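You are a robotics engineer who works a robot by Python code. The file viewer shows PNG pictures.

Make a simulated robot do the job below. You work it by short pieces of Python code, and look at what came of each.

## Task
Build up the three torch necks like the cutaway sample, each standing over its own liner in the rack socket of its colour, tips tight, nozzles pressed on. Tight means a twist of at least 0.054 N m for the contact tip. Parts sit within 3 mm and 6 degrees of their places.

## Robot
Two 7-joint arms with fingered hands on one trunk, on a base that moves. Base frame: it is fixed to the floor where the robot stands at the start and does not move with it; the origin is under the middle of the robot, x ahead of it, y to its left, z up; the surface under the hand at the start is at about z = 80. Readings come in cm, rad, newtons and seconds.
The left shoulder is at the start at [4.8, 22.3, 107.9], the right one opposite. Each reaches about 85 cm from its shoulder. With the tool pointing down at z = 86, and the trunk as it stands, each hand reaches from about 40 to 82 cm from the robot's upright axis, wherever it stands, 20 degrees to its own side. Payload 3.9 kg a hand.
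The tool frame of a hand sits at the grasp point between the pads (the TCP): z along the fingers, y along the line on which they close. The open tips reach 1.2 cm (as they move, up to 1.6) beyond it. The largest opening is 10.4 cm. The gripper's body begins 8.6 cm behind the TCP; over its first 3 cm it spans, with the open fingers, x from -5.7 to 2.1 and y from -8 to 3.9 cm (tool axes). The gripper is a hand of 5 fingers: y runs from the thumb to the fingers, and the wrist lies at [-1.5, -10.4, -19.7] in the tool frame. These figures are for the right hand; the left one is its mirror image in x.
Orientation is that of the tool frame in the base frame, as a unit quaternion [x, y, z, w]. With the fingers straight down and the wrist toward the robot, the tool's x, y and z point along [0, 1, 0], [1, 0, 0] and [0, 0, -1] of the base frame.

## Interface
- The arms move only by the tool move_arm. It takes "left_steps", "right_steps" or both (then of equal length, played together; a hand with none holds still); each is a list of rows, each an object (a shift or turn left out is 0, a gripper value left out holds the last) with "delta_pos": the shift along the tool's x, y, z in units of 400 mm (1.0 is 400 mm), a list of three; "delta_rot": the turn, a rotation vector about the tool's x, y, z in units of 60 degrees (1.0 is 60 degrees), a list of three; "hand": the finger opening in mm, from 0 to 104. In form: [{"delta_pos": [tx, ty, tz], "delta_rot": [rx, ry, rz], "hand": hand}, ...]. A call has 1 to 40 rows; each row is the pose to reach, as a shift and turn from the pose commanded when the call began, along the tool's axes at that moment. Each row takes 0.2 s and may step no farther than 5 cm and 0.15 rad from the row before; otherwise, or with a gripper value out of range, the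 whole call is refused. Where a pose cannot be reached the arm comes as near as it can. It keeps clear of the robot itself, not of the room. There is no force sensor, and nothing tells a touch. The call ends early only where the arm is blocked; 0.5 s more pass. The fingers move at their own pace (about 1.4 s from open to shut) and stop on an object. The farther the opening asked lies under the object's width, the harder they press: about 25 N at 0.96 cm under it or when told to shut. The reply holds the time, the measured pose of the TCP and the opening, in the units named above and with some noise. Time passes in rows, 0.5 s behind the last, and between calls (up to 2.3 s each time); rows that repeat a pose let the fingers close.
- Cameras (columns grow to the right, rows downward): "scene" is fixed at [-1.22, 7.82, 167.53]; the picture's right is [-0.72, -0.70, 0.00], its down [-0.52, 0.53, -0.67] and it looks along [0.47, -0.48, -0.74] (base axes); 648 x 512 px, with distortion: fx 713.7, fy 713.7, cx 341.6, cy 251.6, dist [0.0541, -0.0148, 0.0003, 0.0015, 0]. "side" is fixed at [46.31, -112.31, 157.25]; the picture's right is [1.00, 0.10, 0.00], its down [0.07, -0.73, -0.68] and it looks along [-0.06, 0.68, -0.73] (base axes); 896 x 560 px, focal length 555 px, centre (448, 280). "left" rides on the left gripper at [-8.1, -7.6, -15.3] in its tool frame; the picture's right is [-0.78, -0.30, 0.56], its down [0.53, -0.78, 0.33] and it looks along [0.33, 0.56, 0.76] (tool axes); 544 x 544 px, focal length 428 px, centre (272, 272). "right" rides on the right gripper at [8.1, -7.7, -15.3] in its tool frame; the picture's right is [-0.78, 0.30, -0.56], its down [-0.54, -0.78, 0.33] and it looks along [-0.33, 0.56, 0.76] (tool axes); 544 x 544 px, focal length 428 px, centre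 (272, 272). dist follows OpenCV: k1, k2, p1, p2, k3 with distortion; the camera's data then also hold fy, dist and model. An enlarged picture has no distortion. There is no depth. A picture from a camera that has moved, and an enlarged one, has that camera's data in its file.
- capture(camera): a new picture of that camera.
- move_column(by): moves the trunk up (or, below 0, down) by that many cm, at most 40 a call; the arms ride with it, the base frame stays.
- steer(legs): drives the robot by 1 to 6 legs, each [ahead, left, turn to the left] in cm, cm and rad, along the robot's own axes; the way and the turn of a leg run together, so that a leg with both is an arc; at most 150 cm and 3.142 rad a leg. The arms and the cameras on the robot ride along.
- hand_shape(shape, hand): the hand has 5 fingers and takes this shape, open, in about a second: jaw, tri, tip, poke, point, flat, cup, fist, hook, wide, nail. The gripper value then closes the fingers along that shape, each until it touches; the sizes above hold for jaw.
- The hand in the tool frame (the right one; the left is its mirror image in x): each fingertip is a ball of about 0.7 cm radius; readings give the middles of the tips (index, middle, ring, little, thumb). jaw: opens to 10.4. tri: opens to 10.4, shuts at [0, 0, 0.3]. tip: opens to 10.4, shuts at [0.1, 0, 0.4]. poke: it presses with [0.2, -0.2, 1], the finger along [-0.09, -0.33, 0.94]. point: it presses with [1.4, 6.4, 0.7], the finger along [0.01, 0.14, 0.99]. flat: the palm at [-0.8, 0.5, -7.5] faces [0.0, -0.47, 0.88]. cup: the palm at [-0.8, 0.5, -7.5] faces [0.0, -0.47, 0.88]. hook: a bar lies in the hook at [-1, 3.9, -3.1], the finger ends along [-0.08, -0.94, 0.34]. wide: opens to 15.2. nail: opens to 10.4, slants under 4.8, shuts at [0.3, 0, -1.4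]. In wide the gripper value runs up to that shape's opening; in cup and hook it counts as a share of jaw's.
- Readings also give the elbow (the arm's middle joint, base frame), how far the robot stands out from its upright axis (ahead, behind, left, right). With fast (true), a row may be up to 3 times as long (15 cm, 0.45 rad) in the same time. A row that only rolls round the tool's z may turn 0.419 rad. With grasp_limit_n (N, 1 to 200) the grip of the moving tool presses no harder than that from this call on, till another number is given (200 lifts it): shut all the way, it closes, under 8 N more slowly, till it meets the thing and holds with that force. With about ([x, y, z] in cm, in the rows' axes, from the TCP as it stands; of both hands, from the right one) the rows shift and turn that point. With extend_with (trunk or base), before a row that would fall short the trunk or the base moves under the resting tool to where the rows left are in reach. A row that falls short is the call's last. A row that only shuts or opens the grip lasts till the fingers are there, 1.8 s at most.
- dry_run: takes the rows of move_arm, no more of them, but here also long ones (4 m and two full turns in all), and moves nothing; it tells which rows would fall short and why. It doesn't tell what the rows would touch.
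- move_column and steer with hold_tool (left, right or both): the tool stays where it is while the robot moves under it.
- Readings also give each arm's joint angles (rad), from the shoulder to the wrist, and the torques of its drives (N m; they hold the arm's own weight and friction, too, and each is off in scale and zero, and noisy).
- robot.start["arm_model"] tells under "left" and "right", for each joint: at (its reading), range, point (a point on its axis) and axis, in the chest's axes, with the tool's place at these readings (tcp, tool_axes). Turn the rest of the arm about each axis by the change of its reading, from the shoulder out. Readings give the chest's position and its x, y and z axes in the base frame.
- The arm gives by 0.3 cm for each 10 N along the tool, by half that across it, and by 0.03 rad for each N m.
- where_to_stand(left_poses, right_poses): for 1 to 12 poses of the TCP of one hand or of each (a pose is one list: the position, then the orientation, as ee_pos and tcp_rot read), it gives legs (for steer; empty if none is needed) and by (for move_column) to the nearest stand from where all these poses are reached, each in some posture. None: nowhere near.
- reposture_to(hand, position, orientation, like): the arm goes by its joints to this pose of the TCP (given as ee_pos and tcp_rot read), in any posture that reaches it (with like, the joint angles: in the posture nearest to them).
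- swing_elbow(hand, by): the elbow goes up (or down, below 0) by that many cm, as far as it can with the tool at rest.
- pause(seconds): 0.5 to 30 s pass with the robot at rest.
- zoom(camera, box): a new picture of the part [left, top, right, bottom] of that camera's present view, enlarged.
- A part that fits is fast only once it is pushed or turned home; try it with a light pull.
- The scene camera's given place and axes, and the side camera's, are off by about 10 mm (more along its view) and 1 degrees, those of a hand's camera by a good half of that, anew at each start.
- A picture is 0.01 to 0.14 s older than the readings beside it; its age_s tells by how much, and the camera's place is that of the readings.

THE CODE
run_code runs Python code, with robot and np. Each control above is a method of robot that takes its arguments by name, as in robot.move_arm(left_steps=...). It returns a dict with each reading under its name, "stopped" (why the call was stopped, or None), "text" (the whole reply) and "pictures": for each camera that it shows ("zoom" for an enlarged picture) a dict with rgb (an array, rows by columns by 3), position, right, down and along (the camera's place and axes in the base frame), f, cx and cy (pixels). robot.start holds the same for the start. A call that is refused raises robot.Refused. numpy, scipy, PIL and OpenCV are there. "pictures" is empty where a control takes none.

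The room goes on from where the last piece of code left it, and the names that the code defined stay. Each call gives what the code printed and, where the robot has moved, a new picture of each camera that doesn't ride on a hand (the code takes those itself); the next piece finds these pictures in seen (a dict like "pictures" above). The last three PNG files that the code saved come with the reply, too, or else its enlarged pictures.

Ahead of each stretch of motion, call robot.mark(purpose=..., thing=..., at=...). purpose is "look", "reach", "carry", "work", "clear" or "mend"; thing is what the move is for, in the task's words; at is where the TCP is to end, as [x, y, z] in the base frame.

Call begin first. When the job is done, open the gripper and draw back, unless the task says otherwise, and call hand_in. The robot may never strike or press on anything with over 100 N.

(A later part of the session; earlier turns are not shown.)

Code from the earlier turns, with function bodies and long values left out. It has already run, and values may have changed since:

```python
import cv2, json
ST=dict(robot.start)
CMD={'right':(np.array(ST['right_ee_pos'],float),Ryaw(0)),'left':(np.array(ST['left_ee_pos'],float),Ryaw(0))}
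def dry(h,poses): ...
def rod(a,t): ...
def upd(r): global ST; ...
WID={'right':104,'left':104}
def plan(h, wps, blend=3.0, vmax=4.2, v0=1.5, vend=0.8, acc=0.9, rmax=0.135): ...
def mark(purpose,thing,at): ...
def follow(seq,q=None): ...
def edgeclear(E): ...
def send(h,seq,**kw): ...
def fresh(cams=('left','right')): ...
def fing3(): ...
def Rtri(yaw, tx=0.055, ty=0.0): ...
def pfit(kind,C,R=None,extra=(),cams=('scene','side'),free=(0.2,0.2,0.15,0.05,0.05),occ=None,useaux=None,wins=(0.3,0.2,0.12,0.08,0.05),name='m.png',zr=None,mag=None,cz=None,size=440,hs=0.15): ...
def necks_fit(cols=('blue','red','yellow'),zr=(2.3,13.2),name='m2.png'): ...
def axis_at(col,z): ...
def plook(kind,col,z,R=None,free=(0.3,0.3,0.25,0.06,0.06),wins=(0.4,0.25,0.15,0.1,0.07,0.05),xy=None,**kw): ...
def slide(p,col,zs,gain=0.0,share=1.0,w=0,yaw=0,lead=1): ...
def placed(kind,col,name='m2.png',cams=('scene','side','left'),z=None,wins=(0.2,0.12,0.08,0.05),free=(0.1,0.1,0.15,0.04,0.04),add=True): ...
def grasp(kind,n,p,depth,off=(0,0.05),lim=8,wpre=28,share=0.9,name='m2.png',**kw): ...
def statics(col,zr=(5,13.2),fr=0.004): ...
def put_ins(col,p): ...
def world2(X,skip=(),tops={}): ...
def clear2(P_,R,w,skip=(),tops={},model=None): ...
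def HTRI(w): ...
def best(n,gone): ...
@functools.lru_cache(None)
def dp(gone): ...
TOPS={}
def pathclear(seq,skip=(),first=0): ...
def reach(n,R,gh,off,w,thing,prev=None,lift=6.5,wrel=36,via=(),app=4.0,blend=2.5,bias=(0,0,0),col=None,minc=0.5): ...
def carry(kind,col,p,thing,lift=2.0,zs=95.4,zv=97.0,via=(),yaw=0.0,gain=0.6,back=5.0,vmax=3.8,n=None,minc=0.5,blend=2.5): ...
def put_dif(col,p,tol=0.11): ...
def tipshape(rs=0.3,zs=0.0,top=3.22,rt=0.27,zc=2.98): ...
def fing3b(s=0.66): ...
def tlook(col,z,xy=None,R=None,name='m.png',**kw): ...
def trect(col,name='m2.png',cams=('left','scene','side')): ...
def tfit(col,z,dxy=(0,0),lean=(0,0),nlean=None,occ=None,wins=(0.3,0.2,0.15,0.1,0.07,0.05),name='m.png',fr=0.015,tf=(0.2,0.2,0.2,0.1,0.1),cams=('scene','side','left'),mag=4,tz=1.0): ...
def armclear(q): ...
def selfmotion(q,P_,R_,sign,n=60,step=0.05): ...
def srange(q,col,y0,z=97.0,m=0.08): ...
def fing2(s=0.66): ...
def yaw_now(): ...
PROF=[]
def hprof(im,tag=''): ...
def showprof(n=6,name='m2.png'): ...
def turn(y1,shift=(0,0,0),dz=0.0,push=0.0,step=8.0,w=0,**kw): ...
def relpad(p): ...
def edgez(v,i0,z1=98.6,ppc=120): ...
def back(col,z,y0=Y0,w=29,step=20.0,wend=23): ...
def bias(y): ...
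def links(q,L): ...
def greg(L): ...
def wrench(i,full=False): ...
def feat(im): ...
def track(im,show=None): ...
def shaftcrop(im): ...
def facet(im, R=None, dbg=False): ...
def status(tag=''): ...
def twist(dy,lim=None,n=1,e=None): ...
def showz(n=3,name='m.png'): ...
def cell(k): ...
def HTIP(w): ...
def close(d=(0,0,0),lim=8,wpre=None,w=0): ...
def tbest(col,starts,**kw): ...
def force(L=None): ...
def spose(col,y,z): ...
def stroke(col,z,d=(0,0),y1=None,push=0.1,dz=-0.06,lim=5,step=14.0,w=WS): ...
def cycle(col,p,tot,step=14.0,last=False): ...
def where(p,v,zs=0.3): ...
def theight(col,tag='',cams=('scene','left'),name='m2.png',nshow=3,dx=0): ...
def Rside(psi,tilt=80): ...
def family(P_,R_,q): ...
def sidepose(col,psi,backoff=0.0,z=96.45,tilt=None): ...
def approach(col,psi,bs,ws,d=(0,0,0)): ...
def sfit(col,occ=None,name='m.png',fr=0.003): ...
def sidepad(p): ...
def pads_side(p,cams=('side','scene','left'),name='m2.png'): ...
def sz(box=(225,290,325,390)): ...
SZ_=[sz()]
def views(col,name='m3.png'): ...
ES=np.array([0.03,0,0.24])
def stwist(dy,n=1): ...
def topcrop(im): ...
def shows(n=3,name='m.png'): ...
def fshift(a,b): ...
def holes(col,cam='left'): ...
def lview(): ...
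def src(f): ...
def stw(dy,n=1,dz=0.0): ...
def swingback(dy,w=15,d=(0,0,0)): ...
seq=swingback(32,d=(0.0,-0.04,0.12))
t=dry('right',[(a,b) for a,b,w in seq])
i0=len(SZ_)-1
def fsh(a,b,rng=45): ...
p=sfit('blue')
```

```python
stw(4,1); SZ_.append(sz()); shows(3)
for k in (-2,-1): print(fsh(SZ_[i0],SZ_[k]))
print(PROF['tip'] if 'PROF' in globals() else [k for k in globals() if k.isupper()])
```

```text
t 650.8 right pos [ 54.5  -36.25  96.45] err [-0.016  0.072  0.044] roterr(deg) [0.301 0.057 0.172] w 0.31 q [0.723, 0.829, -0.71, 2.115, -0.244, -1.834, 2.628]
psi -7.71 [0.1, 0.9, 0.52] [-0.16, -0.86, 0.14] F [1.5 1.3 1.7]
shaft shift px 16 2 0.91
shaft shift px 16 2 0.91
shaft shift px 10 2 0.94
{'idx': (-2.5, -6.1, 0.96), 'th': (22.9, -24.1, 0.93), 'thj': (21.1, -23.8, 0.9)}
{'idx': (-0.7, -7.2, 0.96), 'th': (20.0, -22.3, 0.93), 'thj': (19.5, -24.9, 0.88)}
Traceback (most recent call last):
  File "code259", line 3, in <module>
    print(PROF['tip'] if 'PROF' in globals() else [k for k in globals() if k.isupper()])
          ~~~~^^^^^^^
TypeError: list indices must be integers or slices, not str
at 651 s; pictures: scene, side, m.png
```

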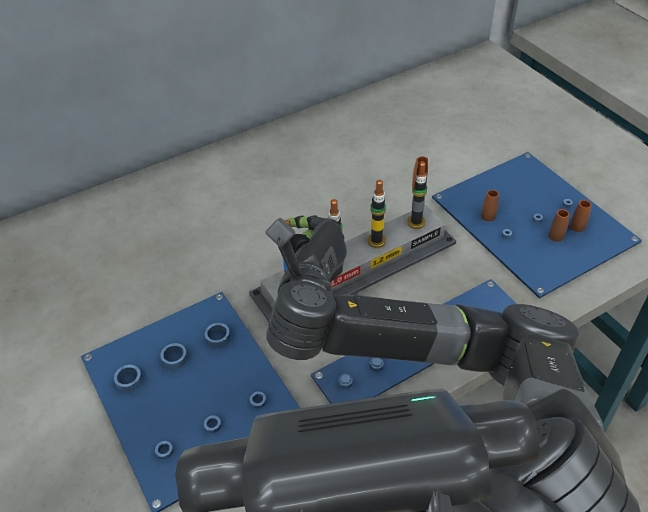

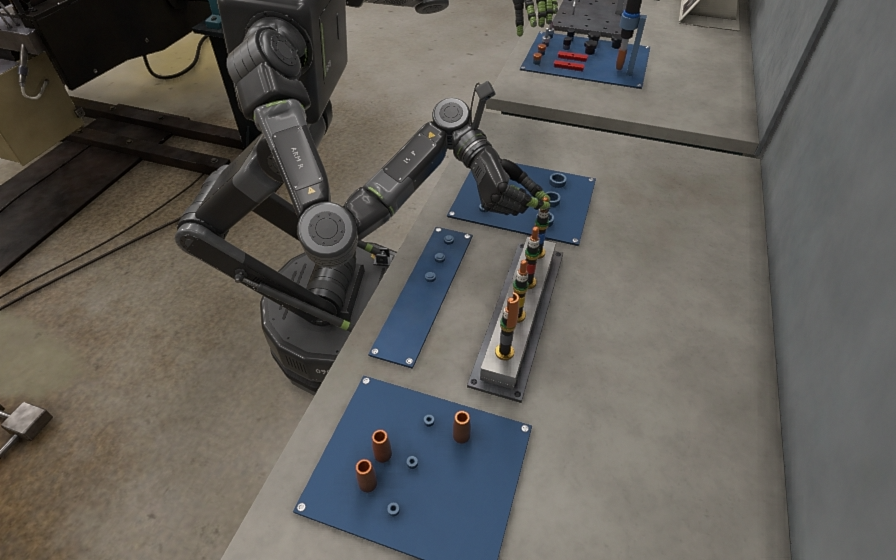

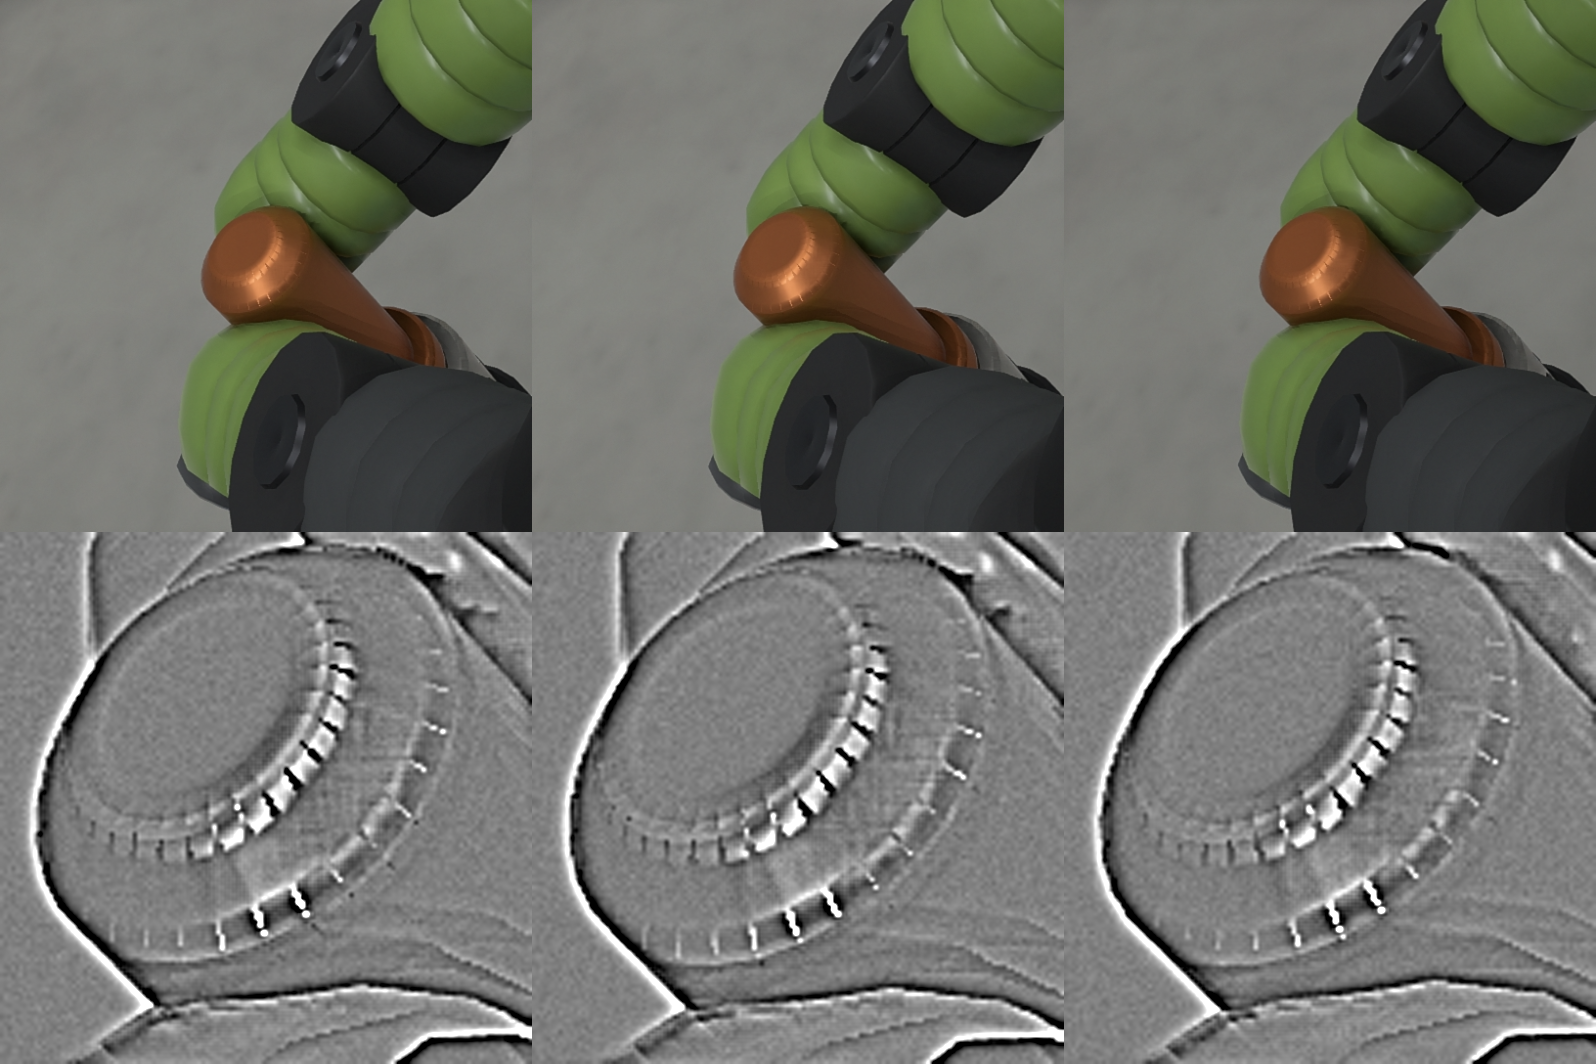

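```python
print(sidepose('red',10)[0])
def tonext(frm,col,psi,D,w=22):
    c,R=CMD['right']; z_=R[:,2]; D=np.array(D,float)
    P1,R1=sidepose(col,psi,4.0); P3,R3=sidepose(col,psi,0.0)
    grip_=[(c,R,16)]
    sv=WID['right']; WID['right']=16
    seq=plan('right',[(c-4.0*z_,R,20),(P1+D,R1,w+2),(P3+D,R3,w)],blend=2.0,v0=1.0,vend=0.6); WID['right']=sv
    seq=grip_+seq
    cl=[clear2(P_,R_,0,(col,frm) if i<3 else (col,),TOPS,HTIP(min(10.4,w_/10+0.8)))[0] for i,(P_,R_,w_) in enumerate(seq)]; print(cl)
    t=dry('right',[(a,b) for a,b,w_ in seq]); assert 'fall short' not in t and min(cl)[0]>0.5,t
    fl=follow(seq); print(fl[-1][0].round(2),min(edgeclear(E) for q,E in fl))
    return seq
Dr=np.array([52.698,-44.218,96.68])-sidepose('red',10)[0]+[0.22,0.04,-0.15]; print(Dr)
seq=tonext('blue','red',13,Dr)
for s_ in seq: print(s_[0].round(2),round(s_[2]))
```

```text
[ 52.774 -44.193  96.496]
[0.144 0.015 0.034]
[(9.55, 'rack', 8), (10.24, 'rack', 8), (10.82, 'yellow', 2), (2.69, 'blue', 9), (4.36, 'blue', 9), (3.61, 'yellow', 1), (2.02, 'yellow', 2), (1.47, 'yellow', 2), (1.45, 'yellow', 2)]
[ 0.27  1.42 -0.4   2.14  0.05 -1.07  2.85] 9.86724865887959
[ 54.52 -36.32  96.41] 16
[ 53.6  -36.19  96.78] 17
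[ 51.61 -36.15  97.58] 19
[ 50.46 -38.13  97.94] 21
[ 49.89 -41.52  97.98] 22
[ 49.62 -43.99  97.95] 24
[ 51.03 -44.63  97.32] 23
[ 52.38 -44.32  96.75] 22
[ 52.92 -44.19  96.53] 22
at 651 s; pictures: scene, side
```

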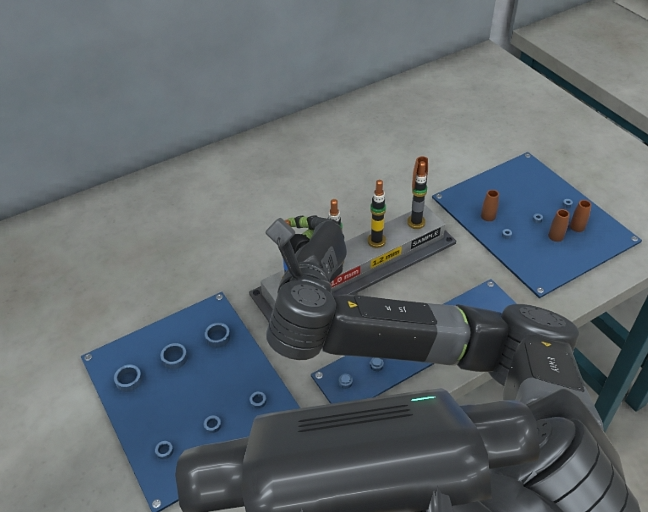

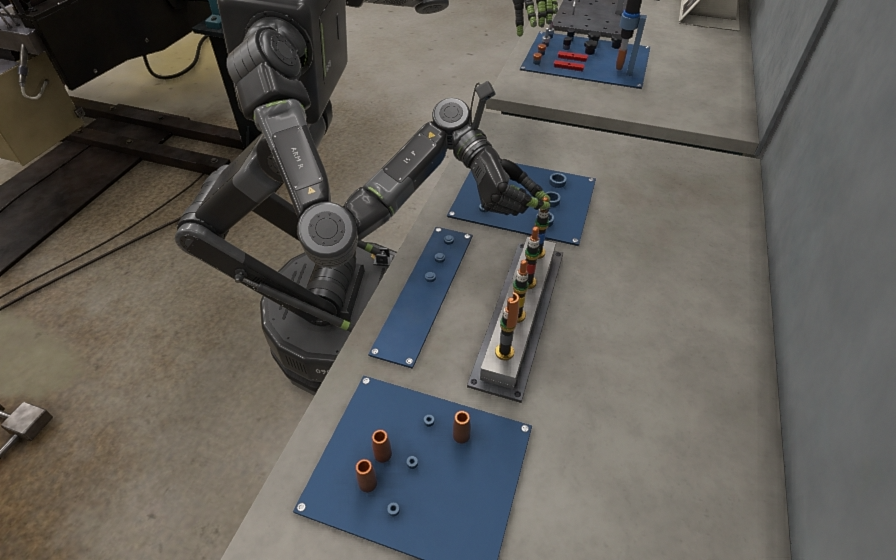

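```python
cl=[clear2(P_,R_,0,('blue','yellow'),TOPS,HTIP(w_/10))[0] for P_,R_,w_ in seq]; print(cl); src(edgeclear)
assert min(cl[:-3])[0]>0.8
mark('reach','contact tip',seq[-1][0])
send('right',seq); fresh(); print(ST['right_elbow'],edgeclear(np.array(ST['right_elbow'])))
p=sfit('red'); d=pads_side(p)
```

```text
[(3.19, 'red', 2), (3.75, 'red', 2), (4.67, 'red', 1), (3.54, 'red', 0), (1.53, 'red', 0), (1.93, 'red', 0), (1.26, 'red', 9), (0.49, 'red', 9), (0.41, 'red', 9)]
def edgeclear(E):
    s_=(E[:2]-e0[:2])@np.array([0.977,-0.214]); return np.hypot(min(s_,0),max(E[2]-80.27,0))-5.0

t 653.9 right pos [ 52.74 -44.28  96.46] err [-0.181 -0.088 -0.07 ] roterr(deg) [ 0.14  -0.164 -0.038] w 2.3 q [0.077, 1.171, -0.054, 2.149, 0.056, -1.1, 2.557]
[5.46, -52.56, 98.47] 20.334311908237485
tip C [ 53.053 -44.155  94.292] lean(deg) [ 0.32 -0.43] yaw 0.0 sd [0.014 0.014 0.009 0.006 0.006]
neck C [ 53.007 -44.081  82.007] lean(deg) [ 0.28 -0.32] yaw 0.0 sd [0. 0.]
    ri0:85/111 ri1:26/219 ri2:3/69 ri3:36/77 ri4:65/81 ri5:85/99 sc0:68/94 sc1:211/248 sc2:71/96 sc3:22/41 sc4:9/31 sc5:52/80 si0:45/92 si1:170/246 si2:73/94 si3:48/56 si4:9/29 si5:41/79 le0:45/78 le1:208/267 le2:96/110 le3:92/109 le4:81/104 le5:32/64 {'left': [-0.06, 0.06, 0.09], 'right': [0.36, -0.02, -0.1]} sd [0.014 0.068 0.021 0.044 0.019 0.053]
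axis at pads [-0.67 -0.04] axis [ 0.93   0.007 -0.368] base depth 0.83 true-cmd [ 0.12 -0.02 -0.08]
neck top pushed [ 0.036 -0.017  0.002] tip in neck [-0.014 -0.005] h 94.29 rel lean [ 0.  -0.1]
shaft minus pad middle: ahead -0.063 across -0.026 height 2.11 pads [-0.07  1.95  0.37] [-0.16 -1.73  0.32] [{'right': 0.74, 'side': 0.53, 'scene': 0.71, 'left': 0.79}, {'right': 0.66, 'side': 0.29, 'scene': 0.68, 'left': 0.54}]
at 654 s; pictures: scene, side, m.png, m2.png
```

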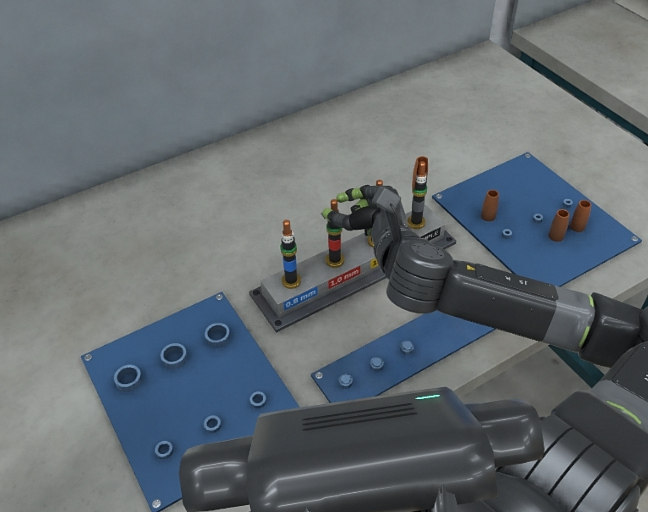

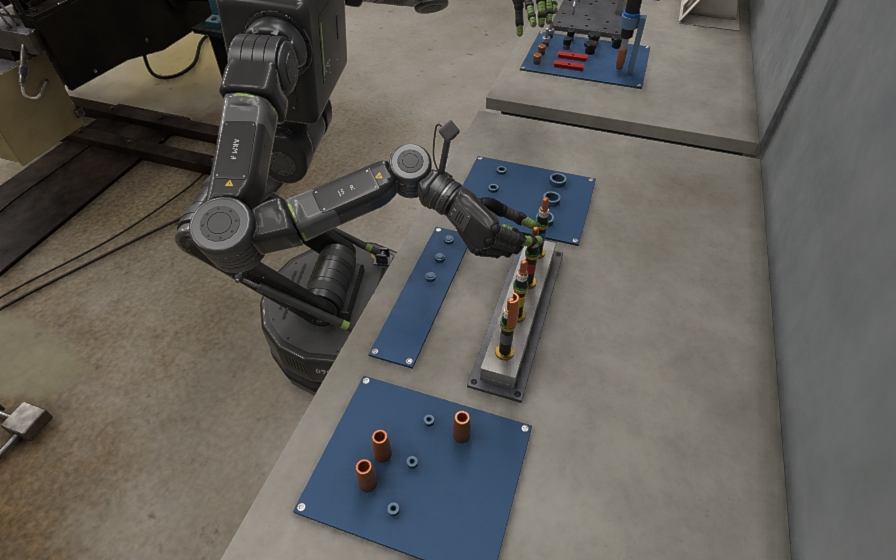

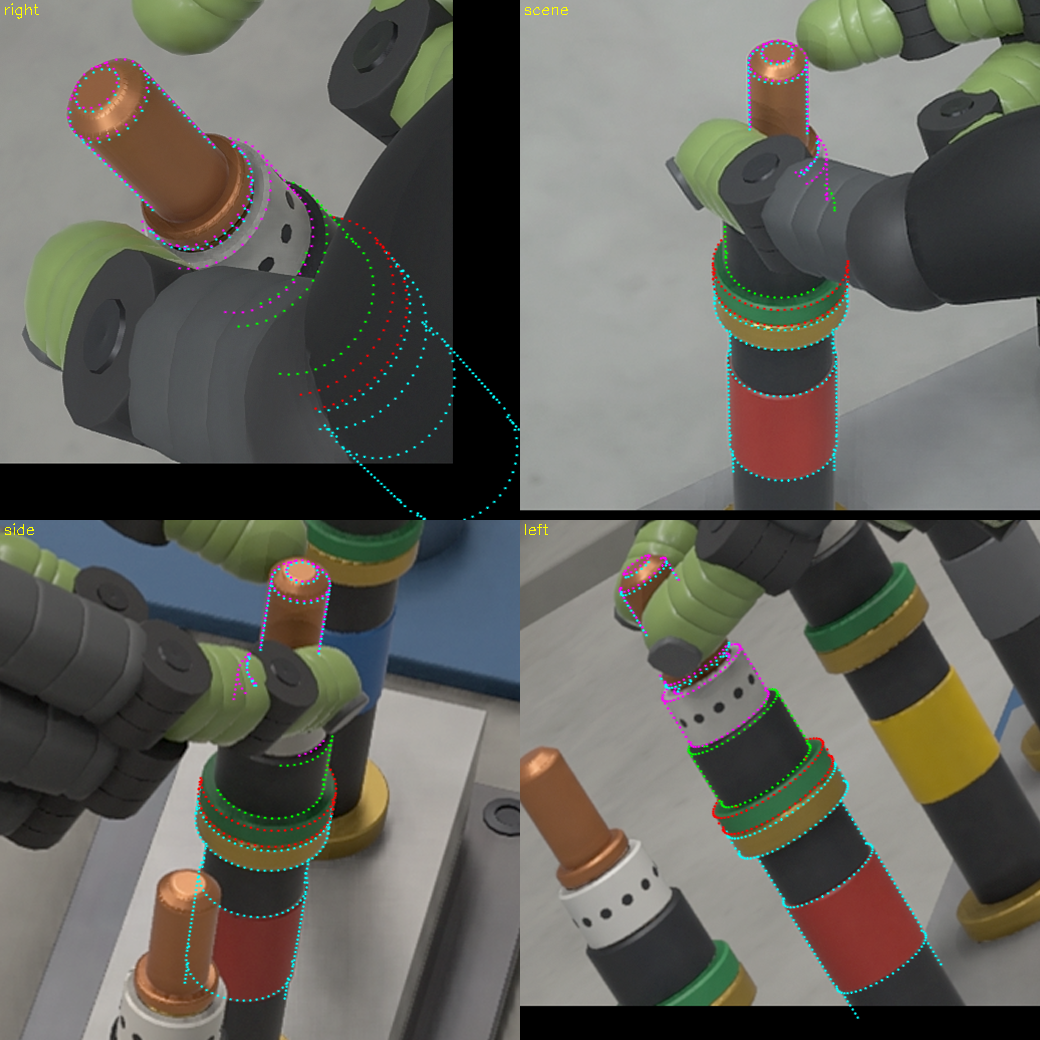

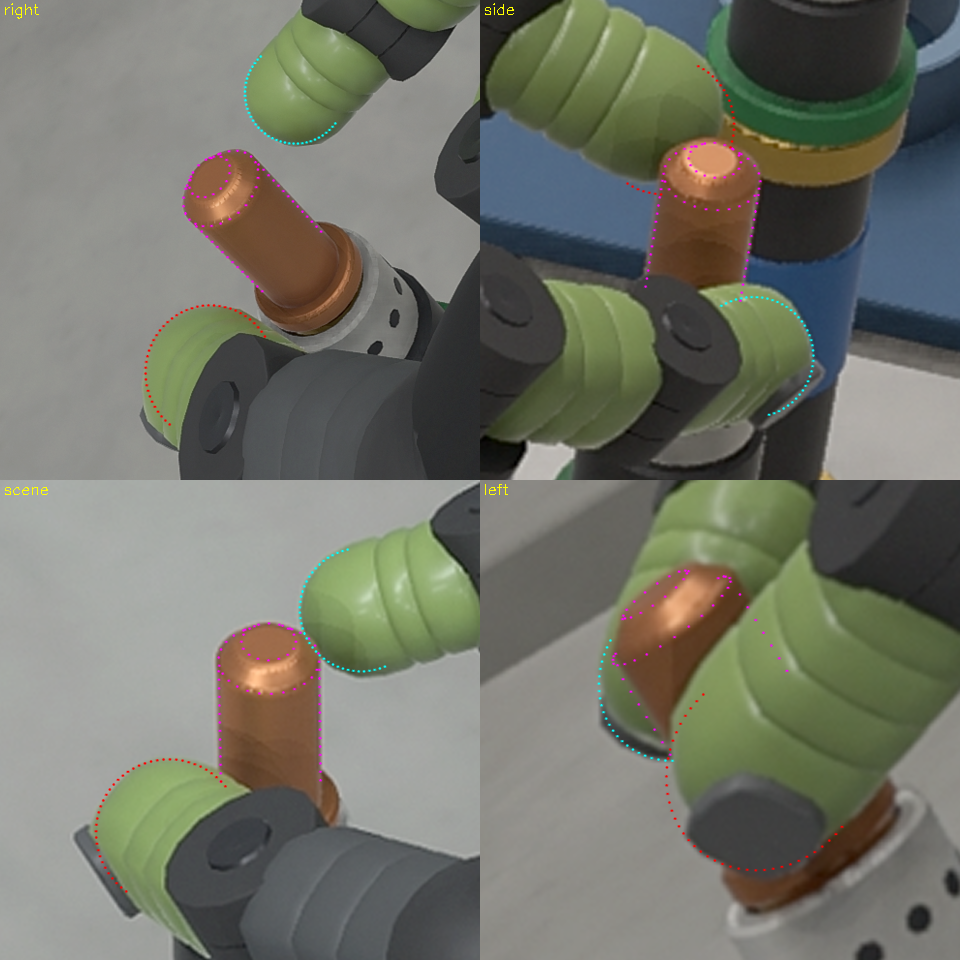

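```python
c,R=CMD['right']; hz=R[:,2].copy(); hz[2]=0; hz/=np.linalg.norm(hz)
mark('work','contact tip',c)
close(0.11*hz+[0,0,0.08],25,wpre=16); SZ_.append(sz()); i0=len(SZ_)-1
stw(16,2,-0.12); SZ_.append(sz())
stw(7,1); SZ_.append(sz()); shows(3)
for k in (-2,-1): print(fsh(SZ_[i0],SZ_[k]))
```

```text
t 655.3 right pos [ 52.76 -44.14  96.6 ] err [-0.268  0.027 -0.01 ] roterr(deg) [ 0.14  -0.164 -0.038] w 1.21 q [0.089, 1.169, -0.061, 2.145, 0.061, -1.103, 2.552]
[[0.12, 0.89, 0.16], [-0.92, -0.35, -5.41], [-2.51, -0.66, -6.17], [-3.65, -0.86, -6.74], [0.0, -0.98, 0.15]]
t 656.3 right pos [ 52.78 -43.99  96.68] err [-0.242  0.112  0.19 ] roterr(deg) [ 0.198 -0.308  0.235] w 1.14 q [0.353, 0.948, -0.257, 2.147, -0.147, -1.504, 2.512]
psi -2.68 [0.09, 0.95, 0.37] [0.03, -0.92, 0.09] F [0.1 1.5 2.2]
t 656.8 right pos [ 52.97 -44.    96.56] err [-0.056  0.074  0.07 ] roterr(deg) [-0.087 -0.138  0.259] w 1.13 q [0.449, 0.874, -0.337, 2.121, -0.239, -1.653, 2.513]
psi -9.77 [0.1, 1.03, 0.25] [-0.06, -0.76, 0.1] F [0.7 0.5 3.6]
shaft shift px 23 11 0.65
shaft shift px 24 0 0.58
shaft shift px 29 -6 0.59
{'idx': (1.0, -2.0, 0.93), 'th': (10.2, -11.2, 0.97), 'thj': (8.7, -8.9, 0.96)}
{'idx': (0.5, -3.7, 0.87), 'th': (18.7, -17.3, 0.92), 'thj': (14.8, -10.2, 0.92)}
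at 657 s; pictures: scene, side, m.png
```

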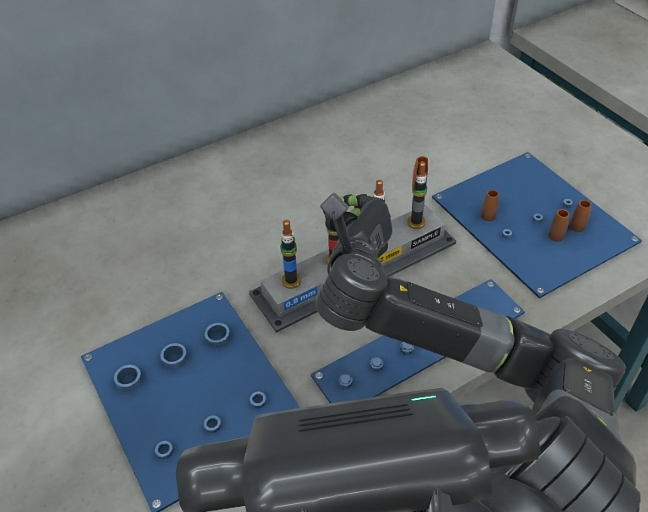

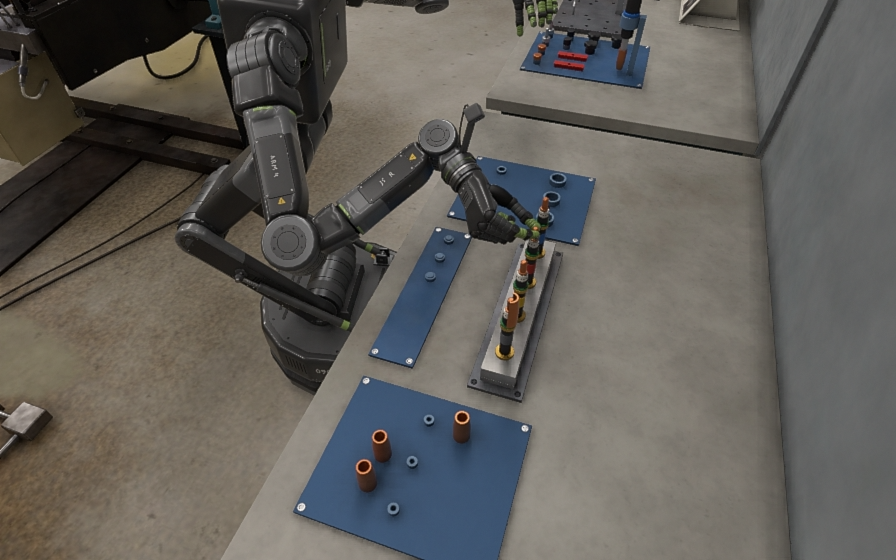

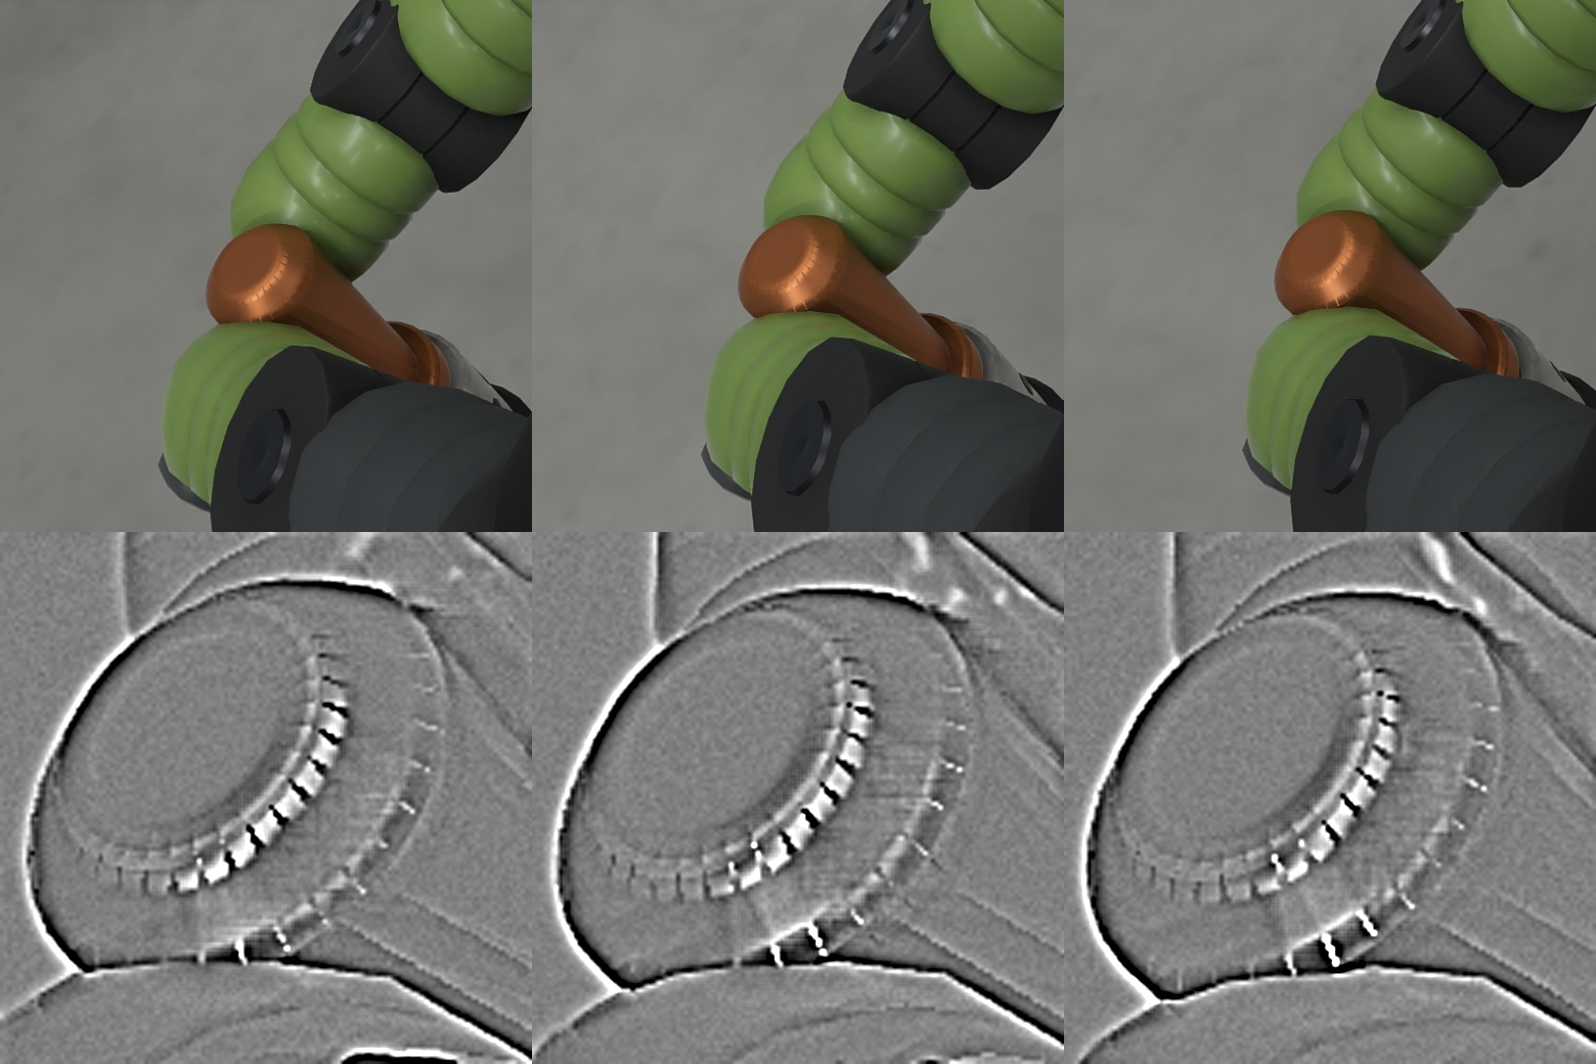

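```python
stw(6,1); SZ_.append(sz()); shows(3)
for k in (-2,-1): print(fsh(SZ_[i0],SZ_[k]))
```

```text
t 657.5 right pos [ 52.98 -43.98  96.56] err [-0.051  0.07   0.07 ] roterr(deg) [ 0.054 -0.447  0.406] w 1.13 q [0.517, 0.799, -0.386, 2.077, -0.33, -1.765, 2.505]
psi -15.52 [0.1, 1.03, 0.25] [-0.06, -0.76, 0.1] F [0.4 2.  3.5]
shaft shift px 24 0 0.58
shaft shift px 29 -6 0.59
shaft shift px 28 -6 0.59
{'idx': (0.5, -3.7, 0.87), 'th': (18.7, -17.3, 0.92), 'thj': (14.8, -10.2, 0.92)}
{'idx': (0.2, -3.2, 0.86), 'th': (20.2, -16.4, 0.91), 'thj': (16.0, -9.3, 0.89)}
at 658 s; pictures: scene, side, m.png
```

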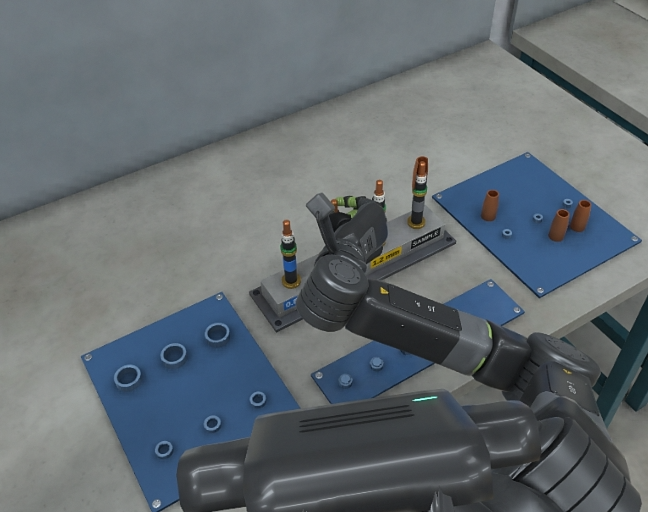

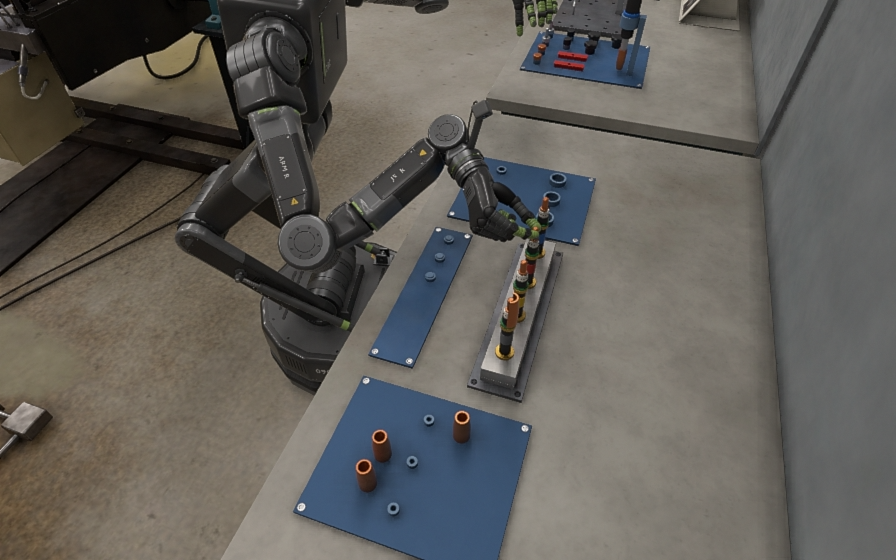

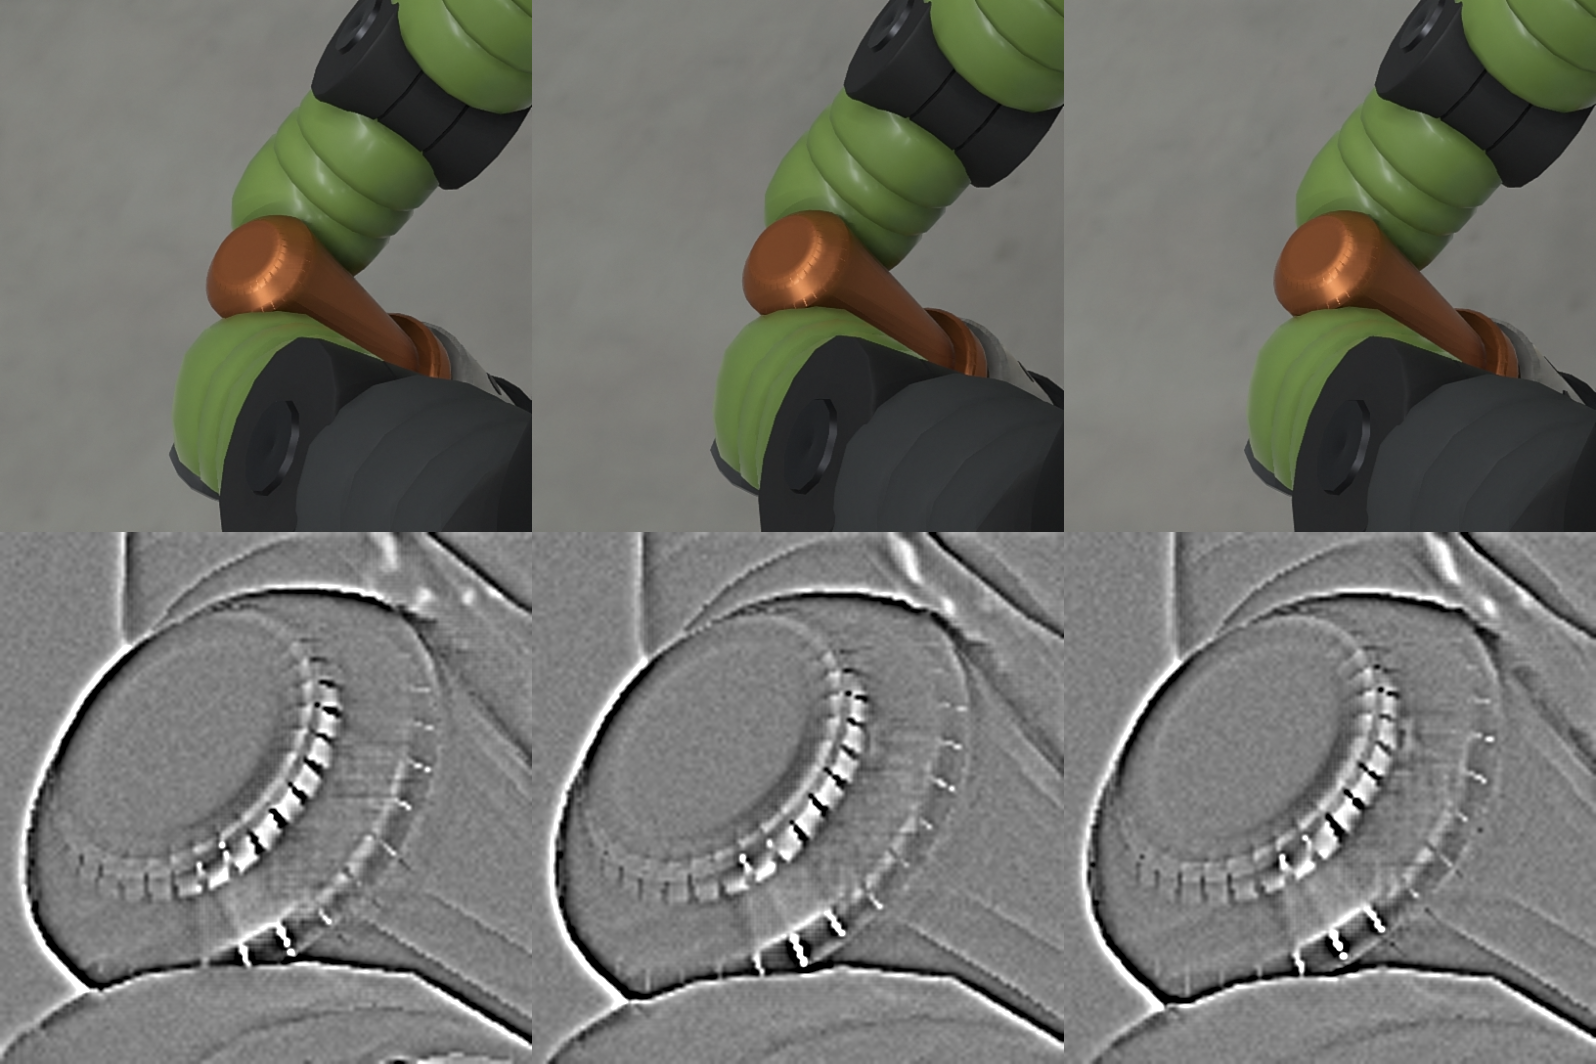

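```python
stw(5,1); SZ_.append(sz())
stw(5,1); SZ_.append(sz()); shows(3)
for k in (-2,-1): print(fsh(SZ_[i0],SZ_[k]))
print(ST['right_elbow'],edgeclear(np.array(ST['right_elbow'])))
```

```text
t 658.1 right pos [ 52.98 -43.95  96.54] err [-0.058  0.081  0.05 ] roterr(deg) [-0.098 -0.267  0.257] w 1.09 q [0.553, 0.714, -0.387, 2.037, -0.429, -1.836, 2.464]
psi -20.74 [0.31, 1.02, 0.31] [-0.06, -0.76, 0.1] F [0.9 1.3 2.8]
t 658.8 right pos [ 52.91 -43.98  96.65] err [-0.136  0.032  0.16 ] roterr(deg) [-0.298 -0.355  0.07 ] w 1.08 q [0.578, 0.62, -0.374, 1.983, -0.545, -1.883, 2.426]
psi -25.98 [0.31, 1.02, 0.31] [0.0, -0.77, 0.0] F [2.6 0.7 2.3]
shaft shift px 28 -6 0.59
shaft shift px 25 -9 0.58
shaft shift px 25 -11 0.57
{'idx': (-7.0, -3.0, 0.83), 'th': (19.3, -19.3, 0.9), 'thj': (15.2, -11.6, 0.85)}
{'idx': (-6.5, -2.9, 0.81), 'th': (22.2, -21.9, 0.89), 'thj': (17.1, -12.2, 0.79)}
[17.92, -40.59, 88.15] 6.237478257000271
at 659 s; pictures: scene, side, m.png
```

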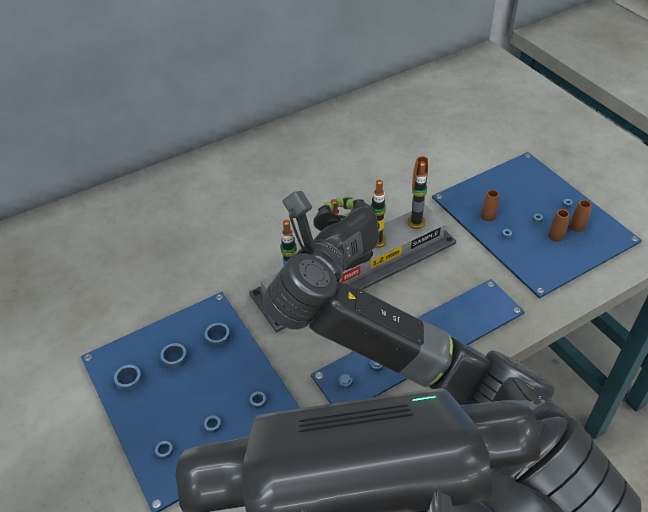

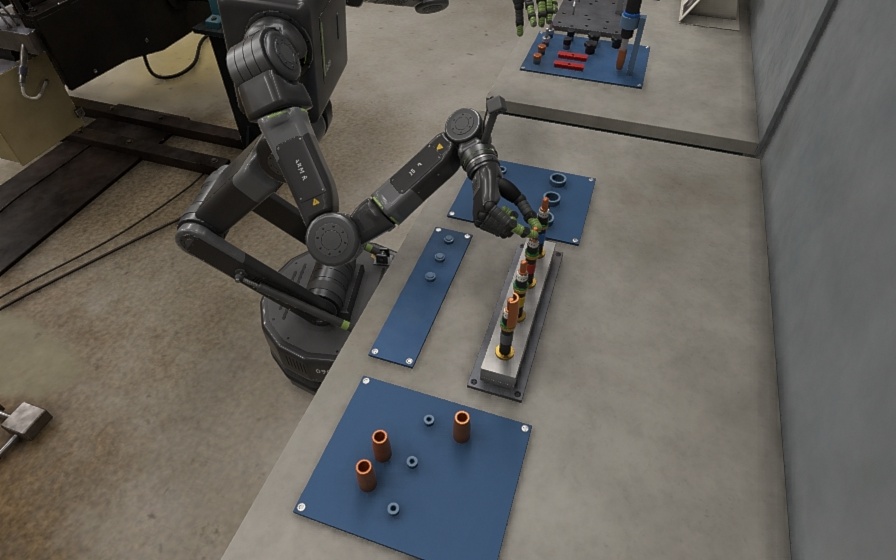

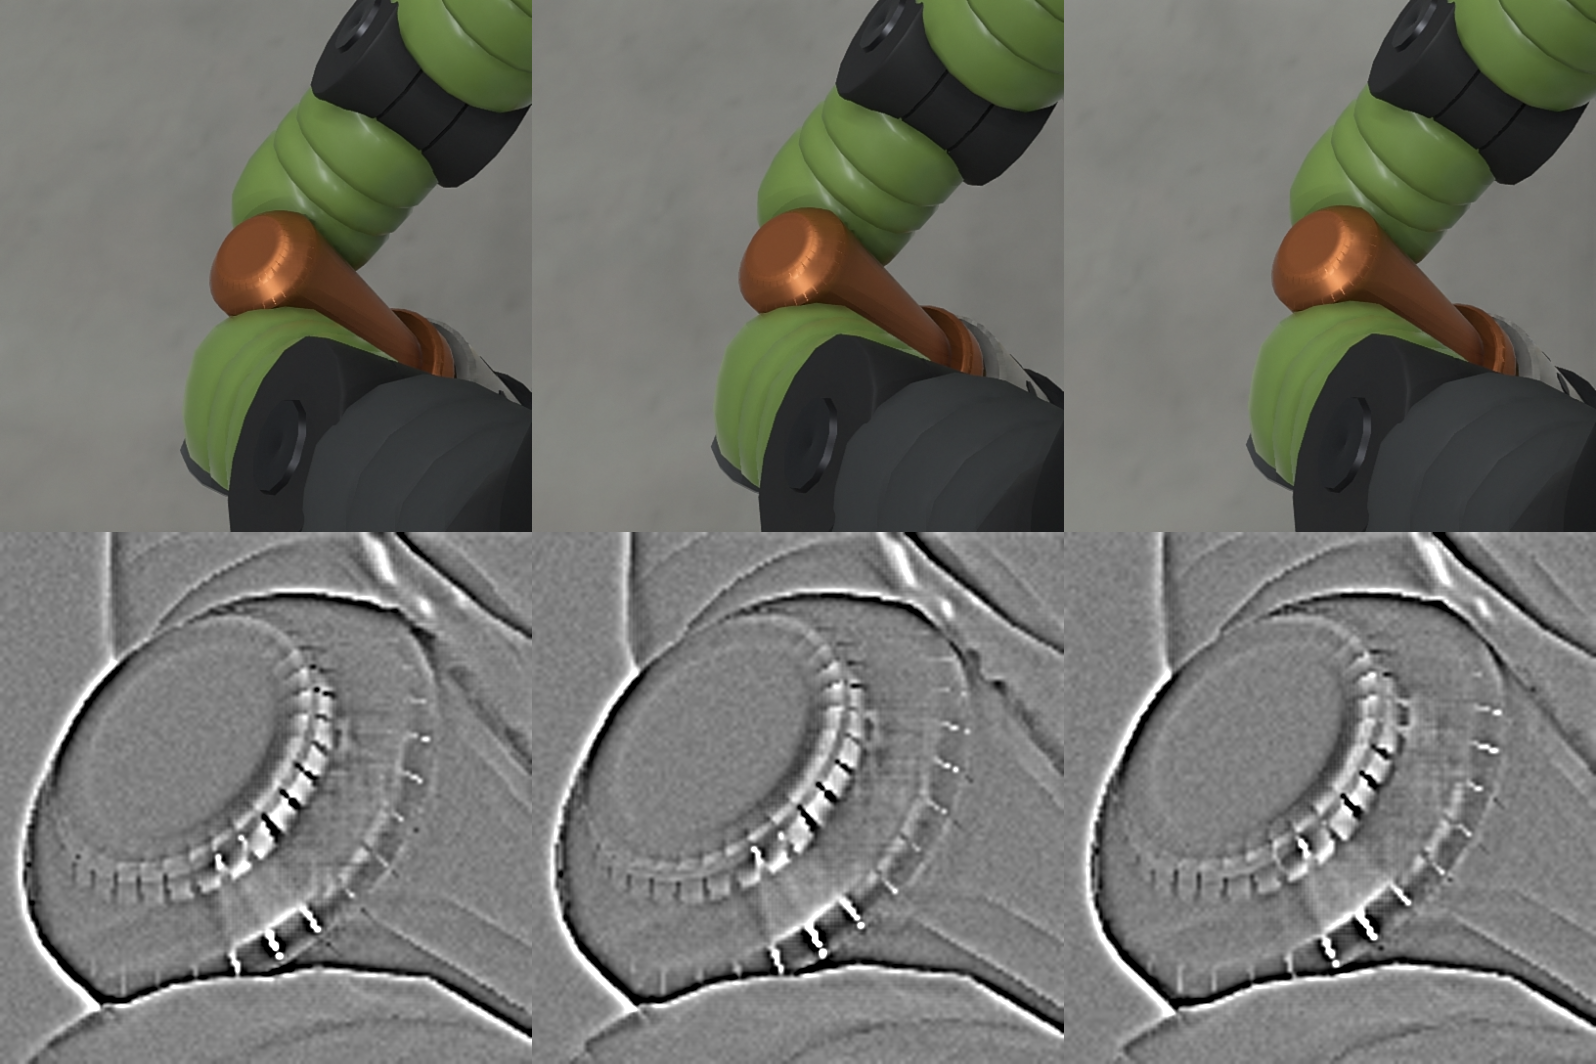

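```python
for psi in (4,7,10,13):
    P_,R_=sidepose('yellow',psi); print(psi,clear2(P_+Dr,R_,0,('yellow',),TOPS,HTIP(2.6))[0],clear2(P_+Dr,R_,0,('yellow',),TOPS,HTIP(1.0))[0])
seq=tonext('red','yellow',8,Dr+[0.08,0.02,0.07],w=20)
cl=[clear2(P_,R_,0,('blue','red'),TOPS,HTIP(w_/10))[0] for P_,R_,w_ in seq]; print(cl)
print([(E.round(1).tolist(),round(float(edgeclear(E)),1)) for q,E in follow(seq)])
```

```text
4 (1.26, 'samp', 2) (1.67, 'samp', 2)
7 (1.06, 'samp', 2) (1.49, 'samp', 2)
10 (0.89, 'samp', 2) (1.33, 'samp', 2)
13 (0.75, 'samp', 2) (1.2, 'samp', 2)
[(2.86, 'blue', 10), (3.1, 'blue', 10), (3.8, 'blue', 10), (2.1, 'red', 9), (2.07, 'red', 9), (3.2, 'red', 9), (4.52, 'samp', 1), (3.05, 'samp', 1), (1.65, 'samp', 2), (1.04, 'samp', 2), (0.96, 'samp', 2)]
[-0.12  1.07  0.28  2.04  0.13 -0.99  2.37] 6.357430668274555
[(4.2, 'yellow', 1), (4.74, 'yellow', 1), (5.89, 'yellow', 0), (5.38, 'yellow', 0), (3.58, 'yellow', 0), (2.09, 'yellow', 0), (1.68, 'yellow', 0), (1.89, 'yellow', 0), (1.07, 'yellow', 9), (0.39, 'yellow', 9), (0.34, 'yellow', 9)]
[([17.9, -40.5, 88.3], 6.4), ([17.7, -40.6, 88.3], 6.5), ([17.2, -40.9, 88.2], 6.7), ([14.7, -42.9, 88.6], 8.5), ([10.6, -45.9, 90.0], 12.0), ([6.2, -48.5, 92.2], 16.4), ([2.1, -50.2, 94.5], 20.8), ([-0.1, -50.5, 95.5], 23.0), ([0.6, -50.8, 96.0], 22.6), ([1.9, -51.0, 96.1], 21.7), ([2.4, -51.0, 96.0], 21.3)]
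at 659 s; pictures: scene, side
```

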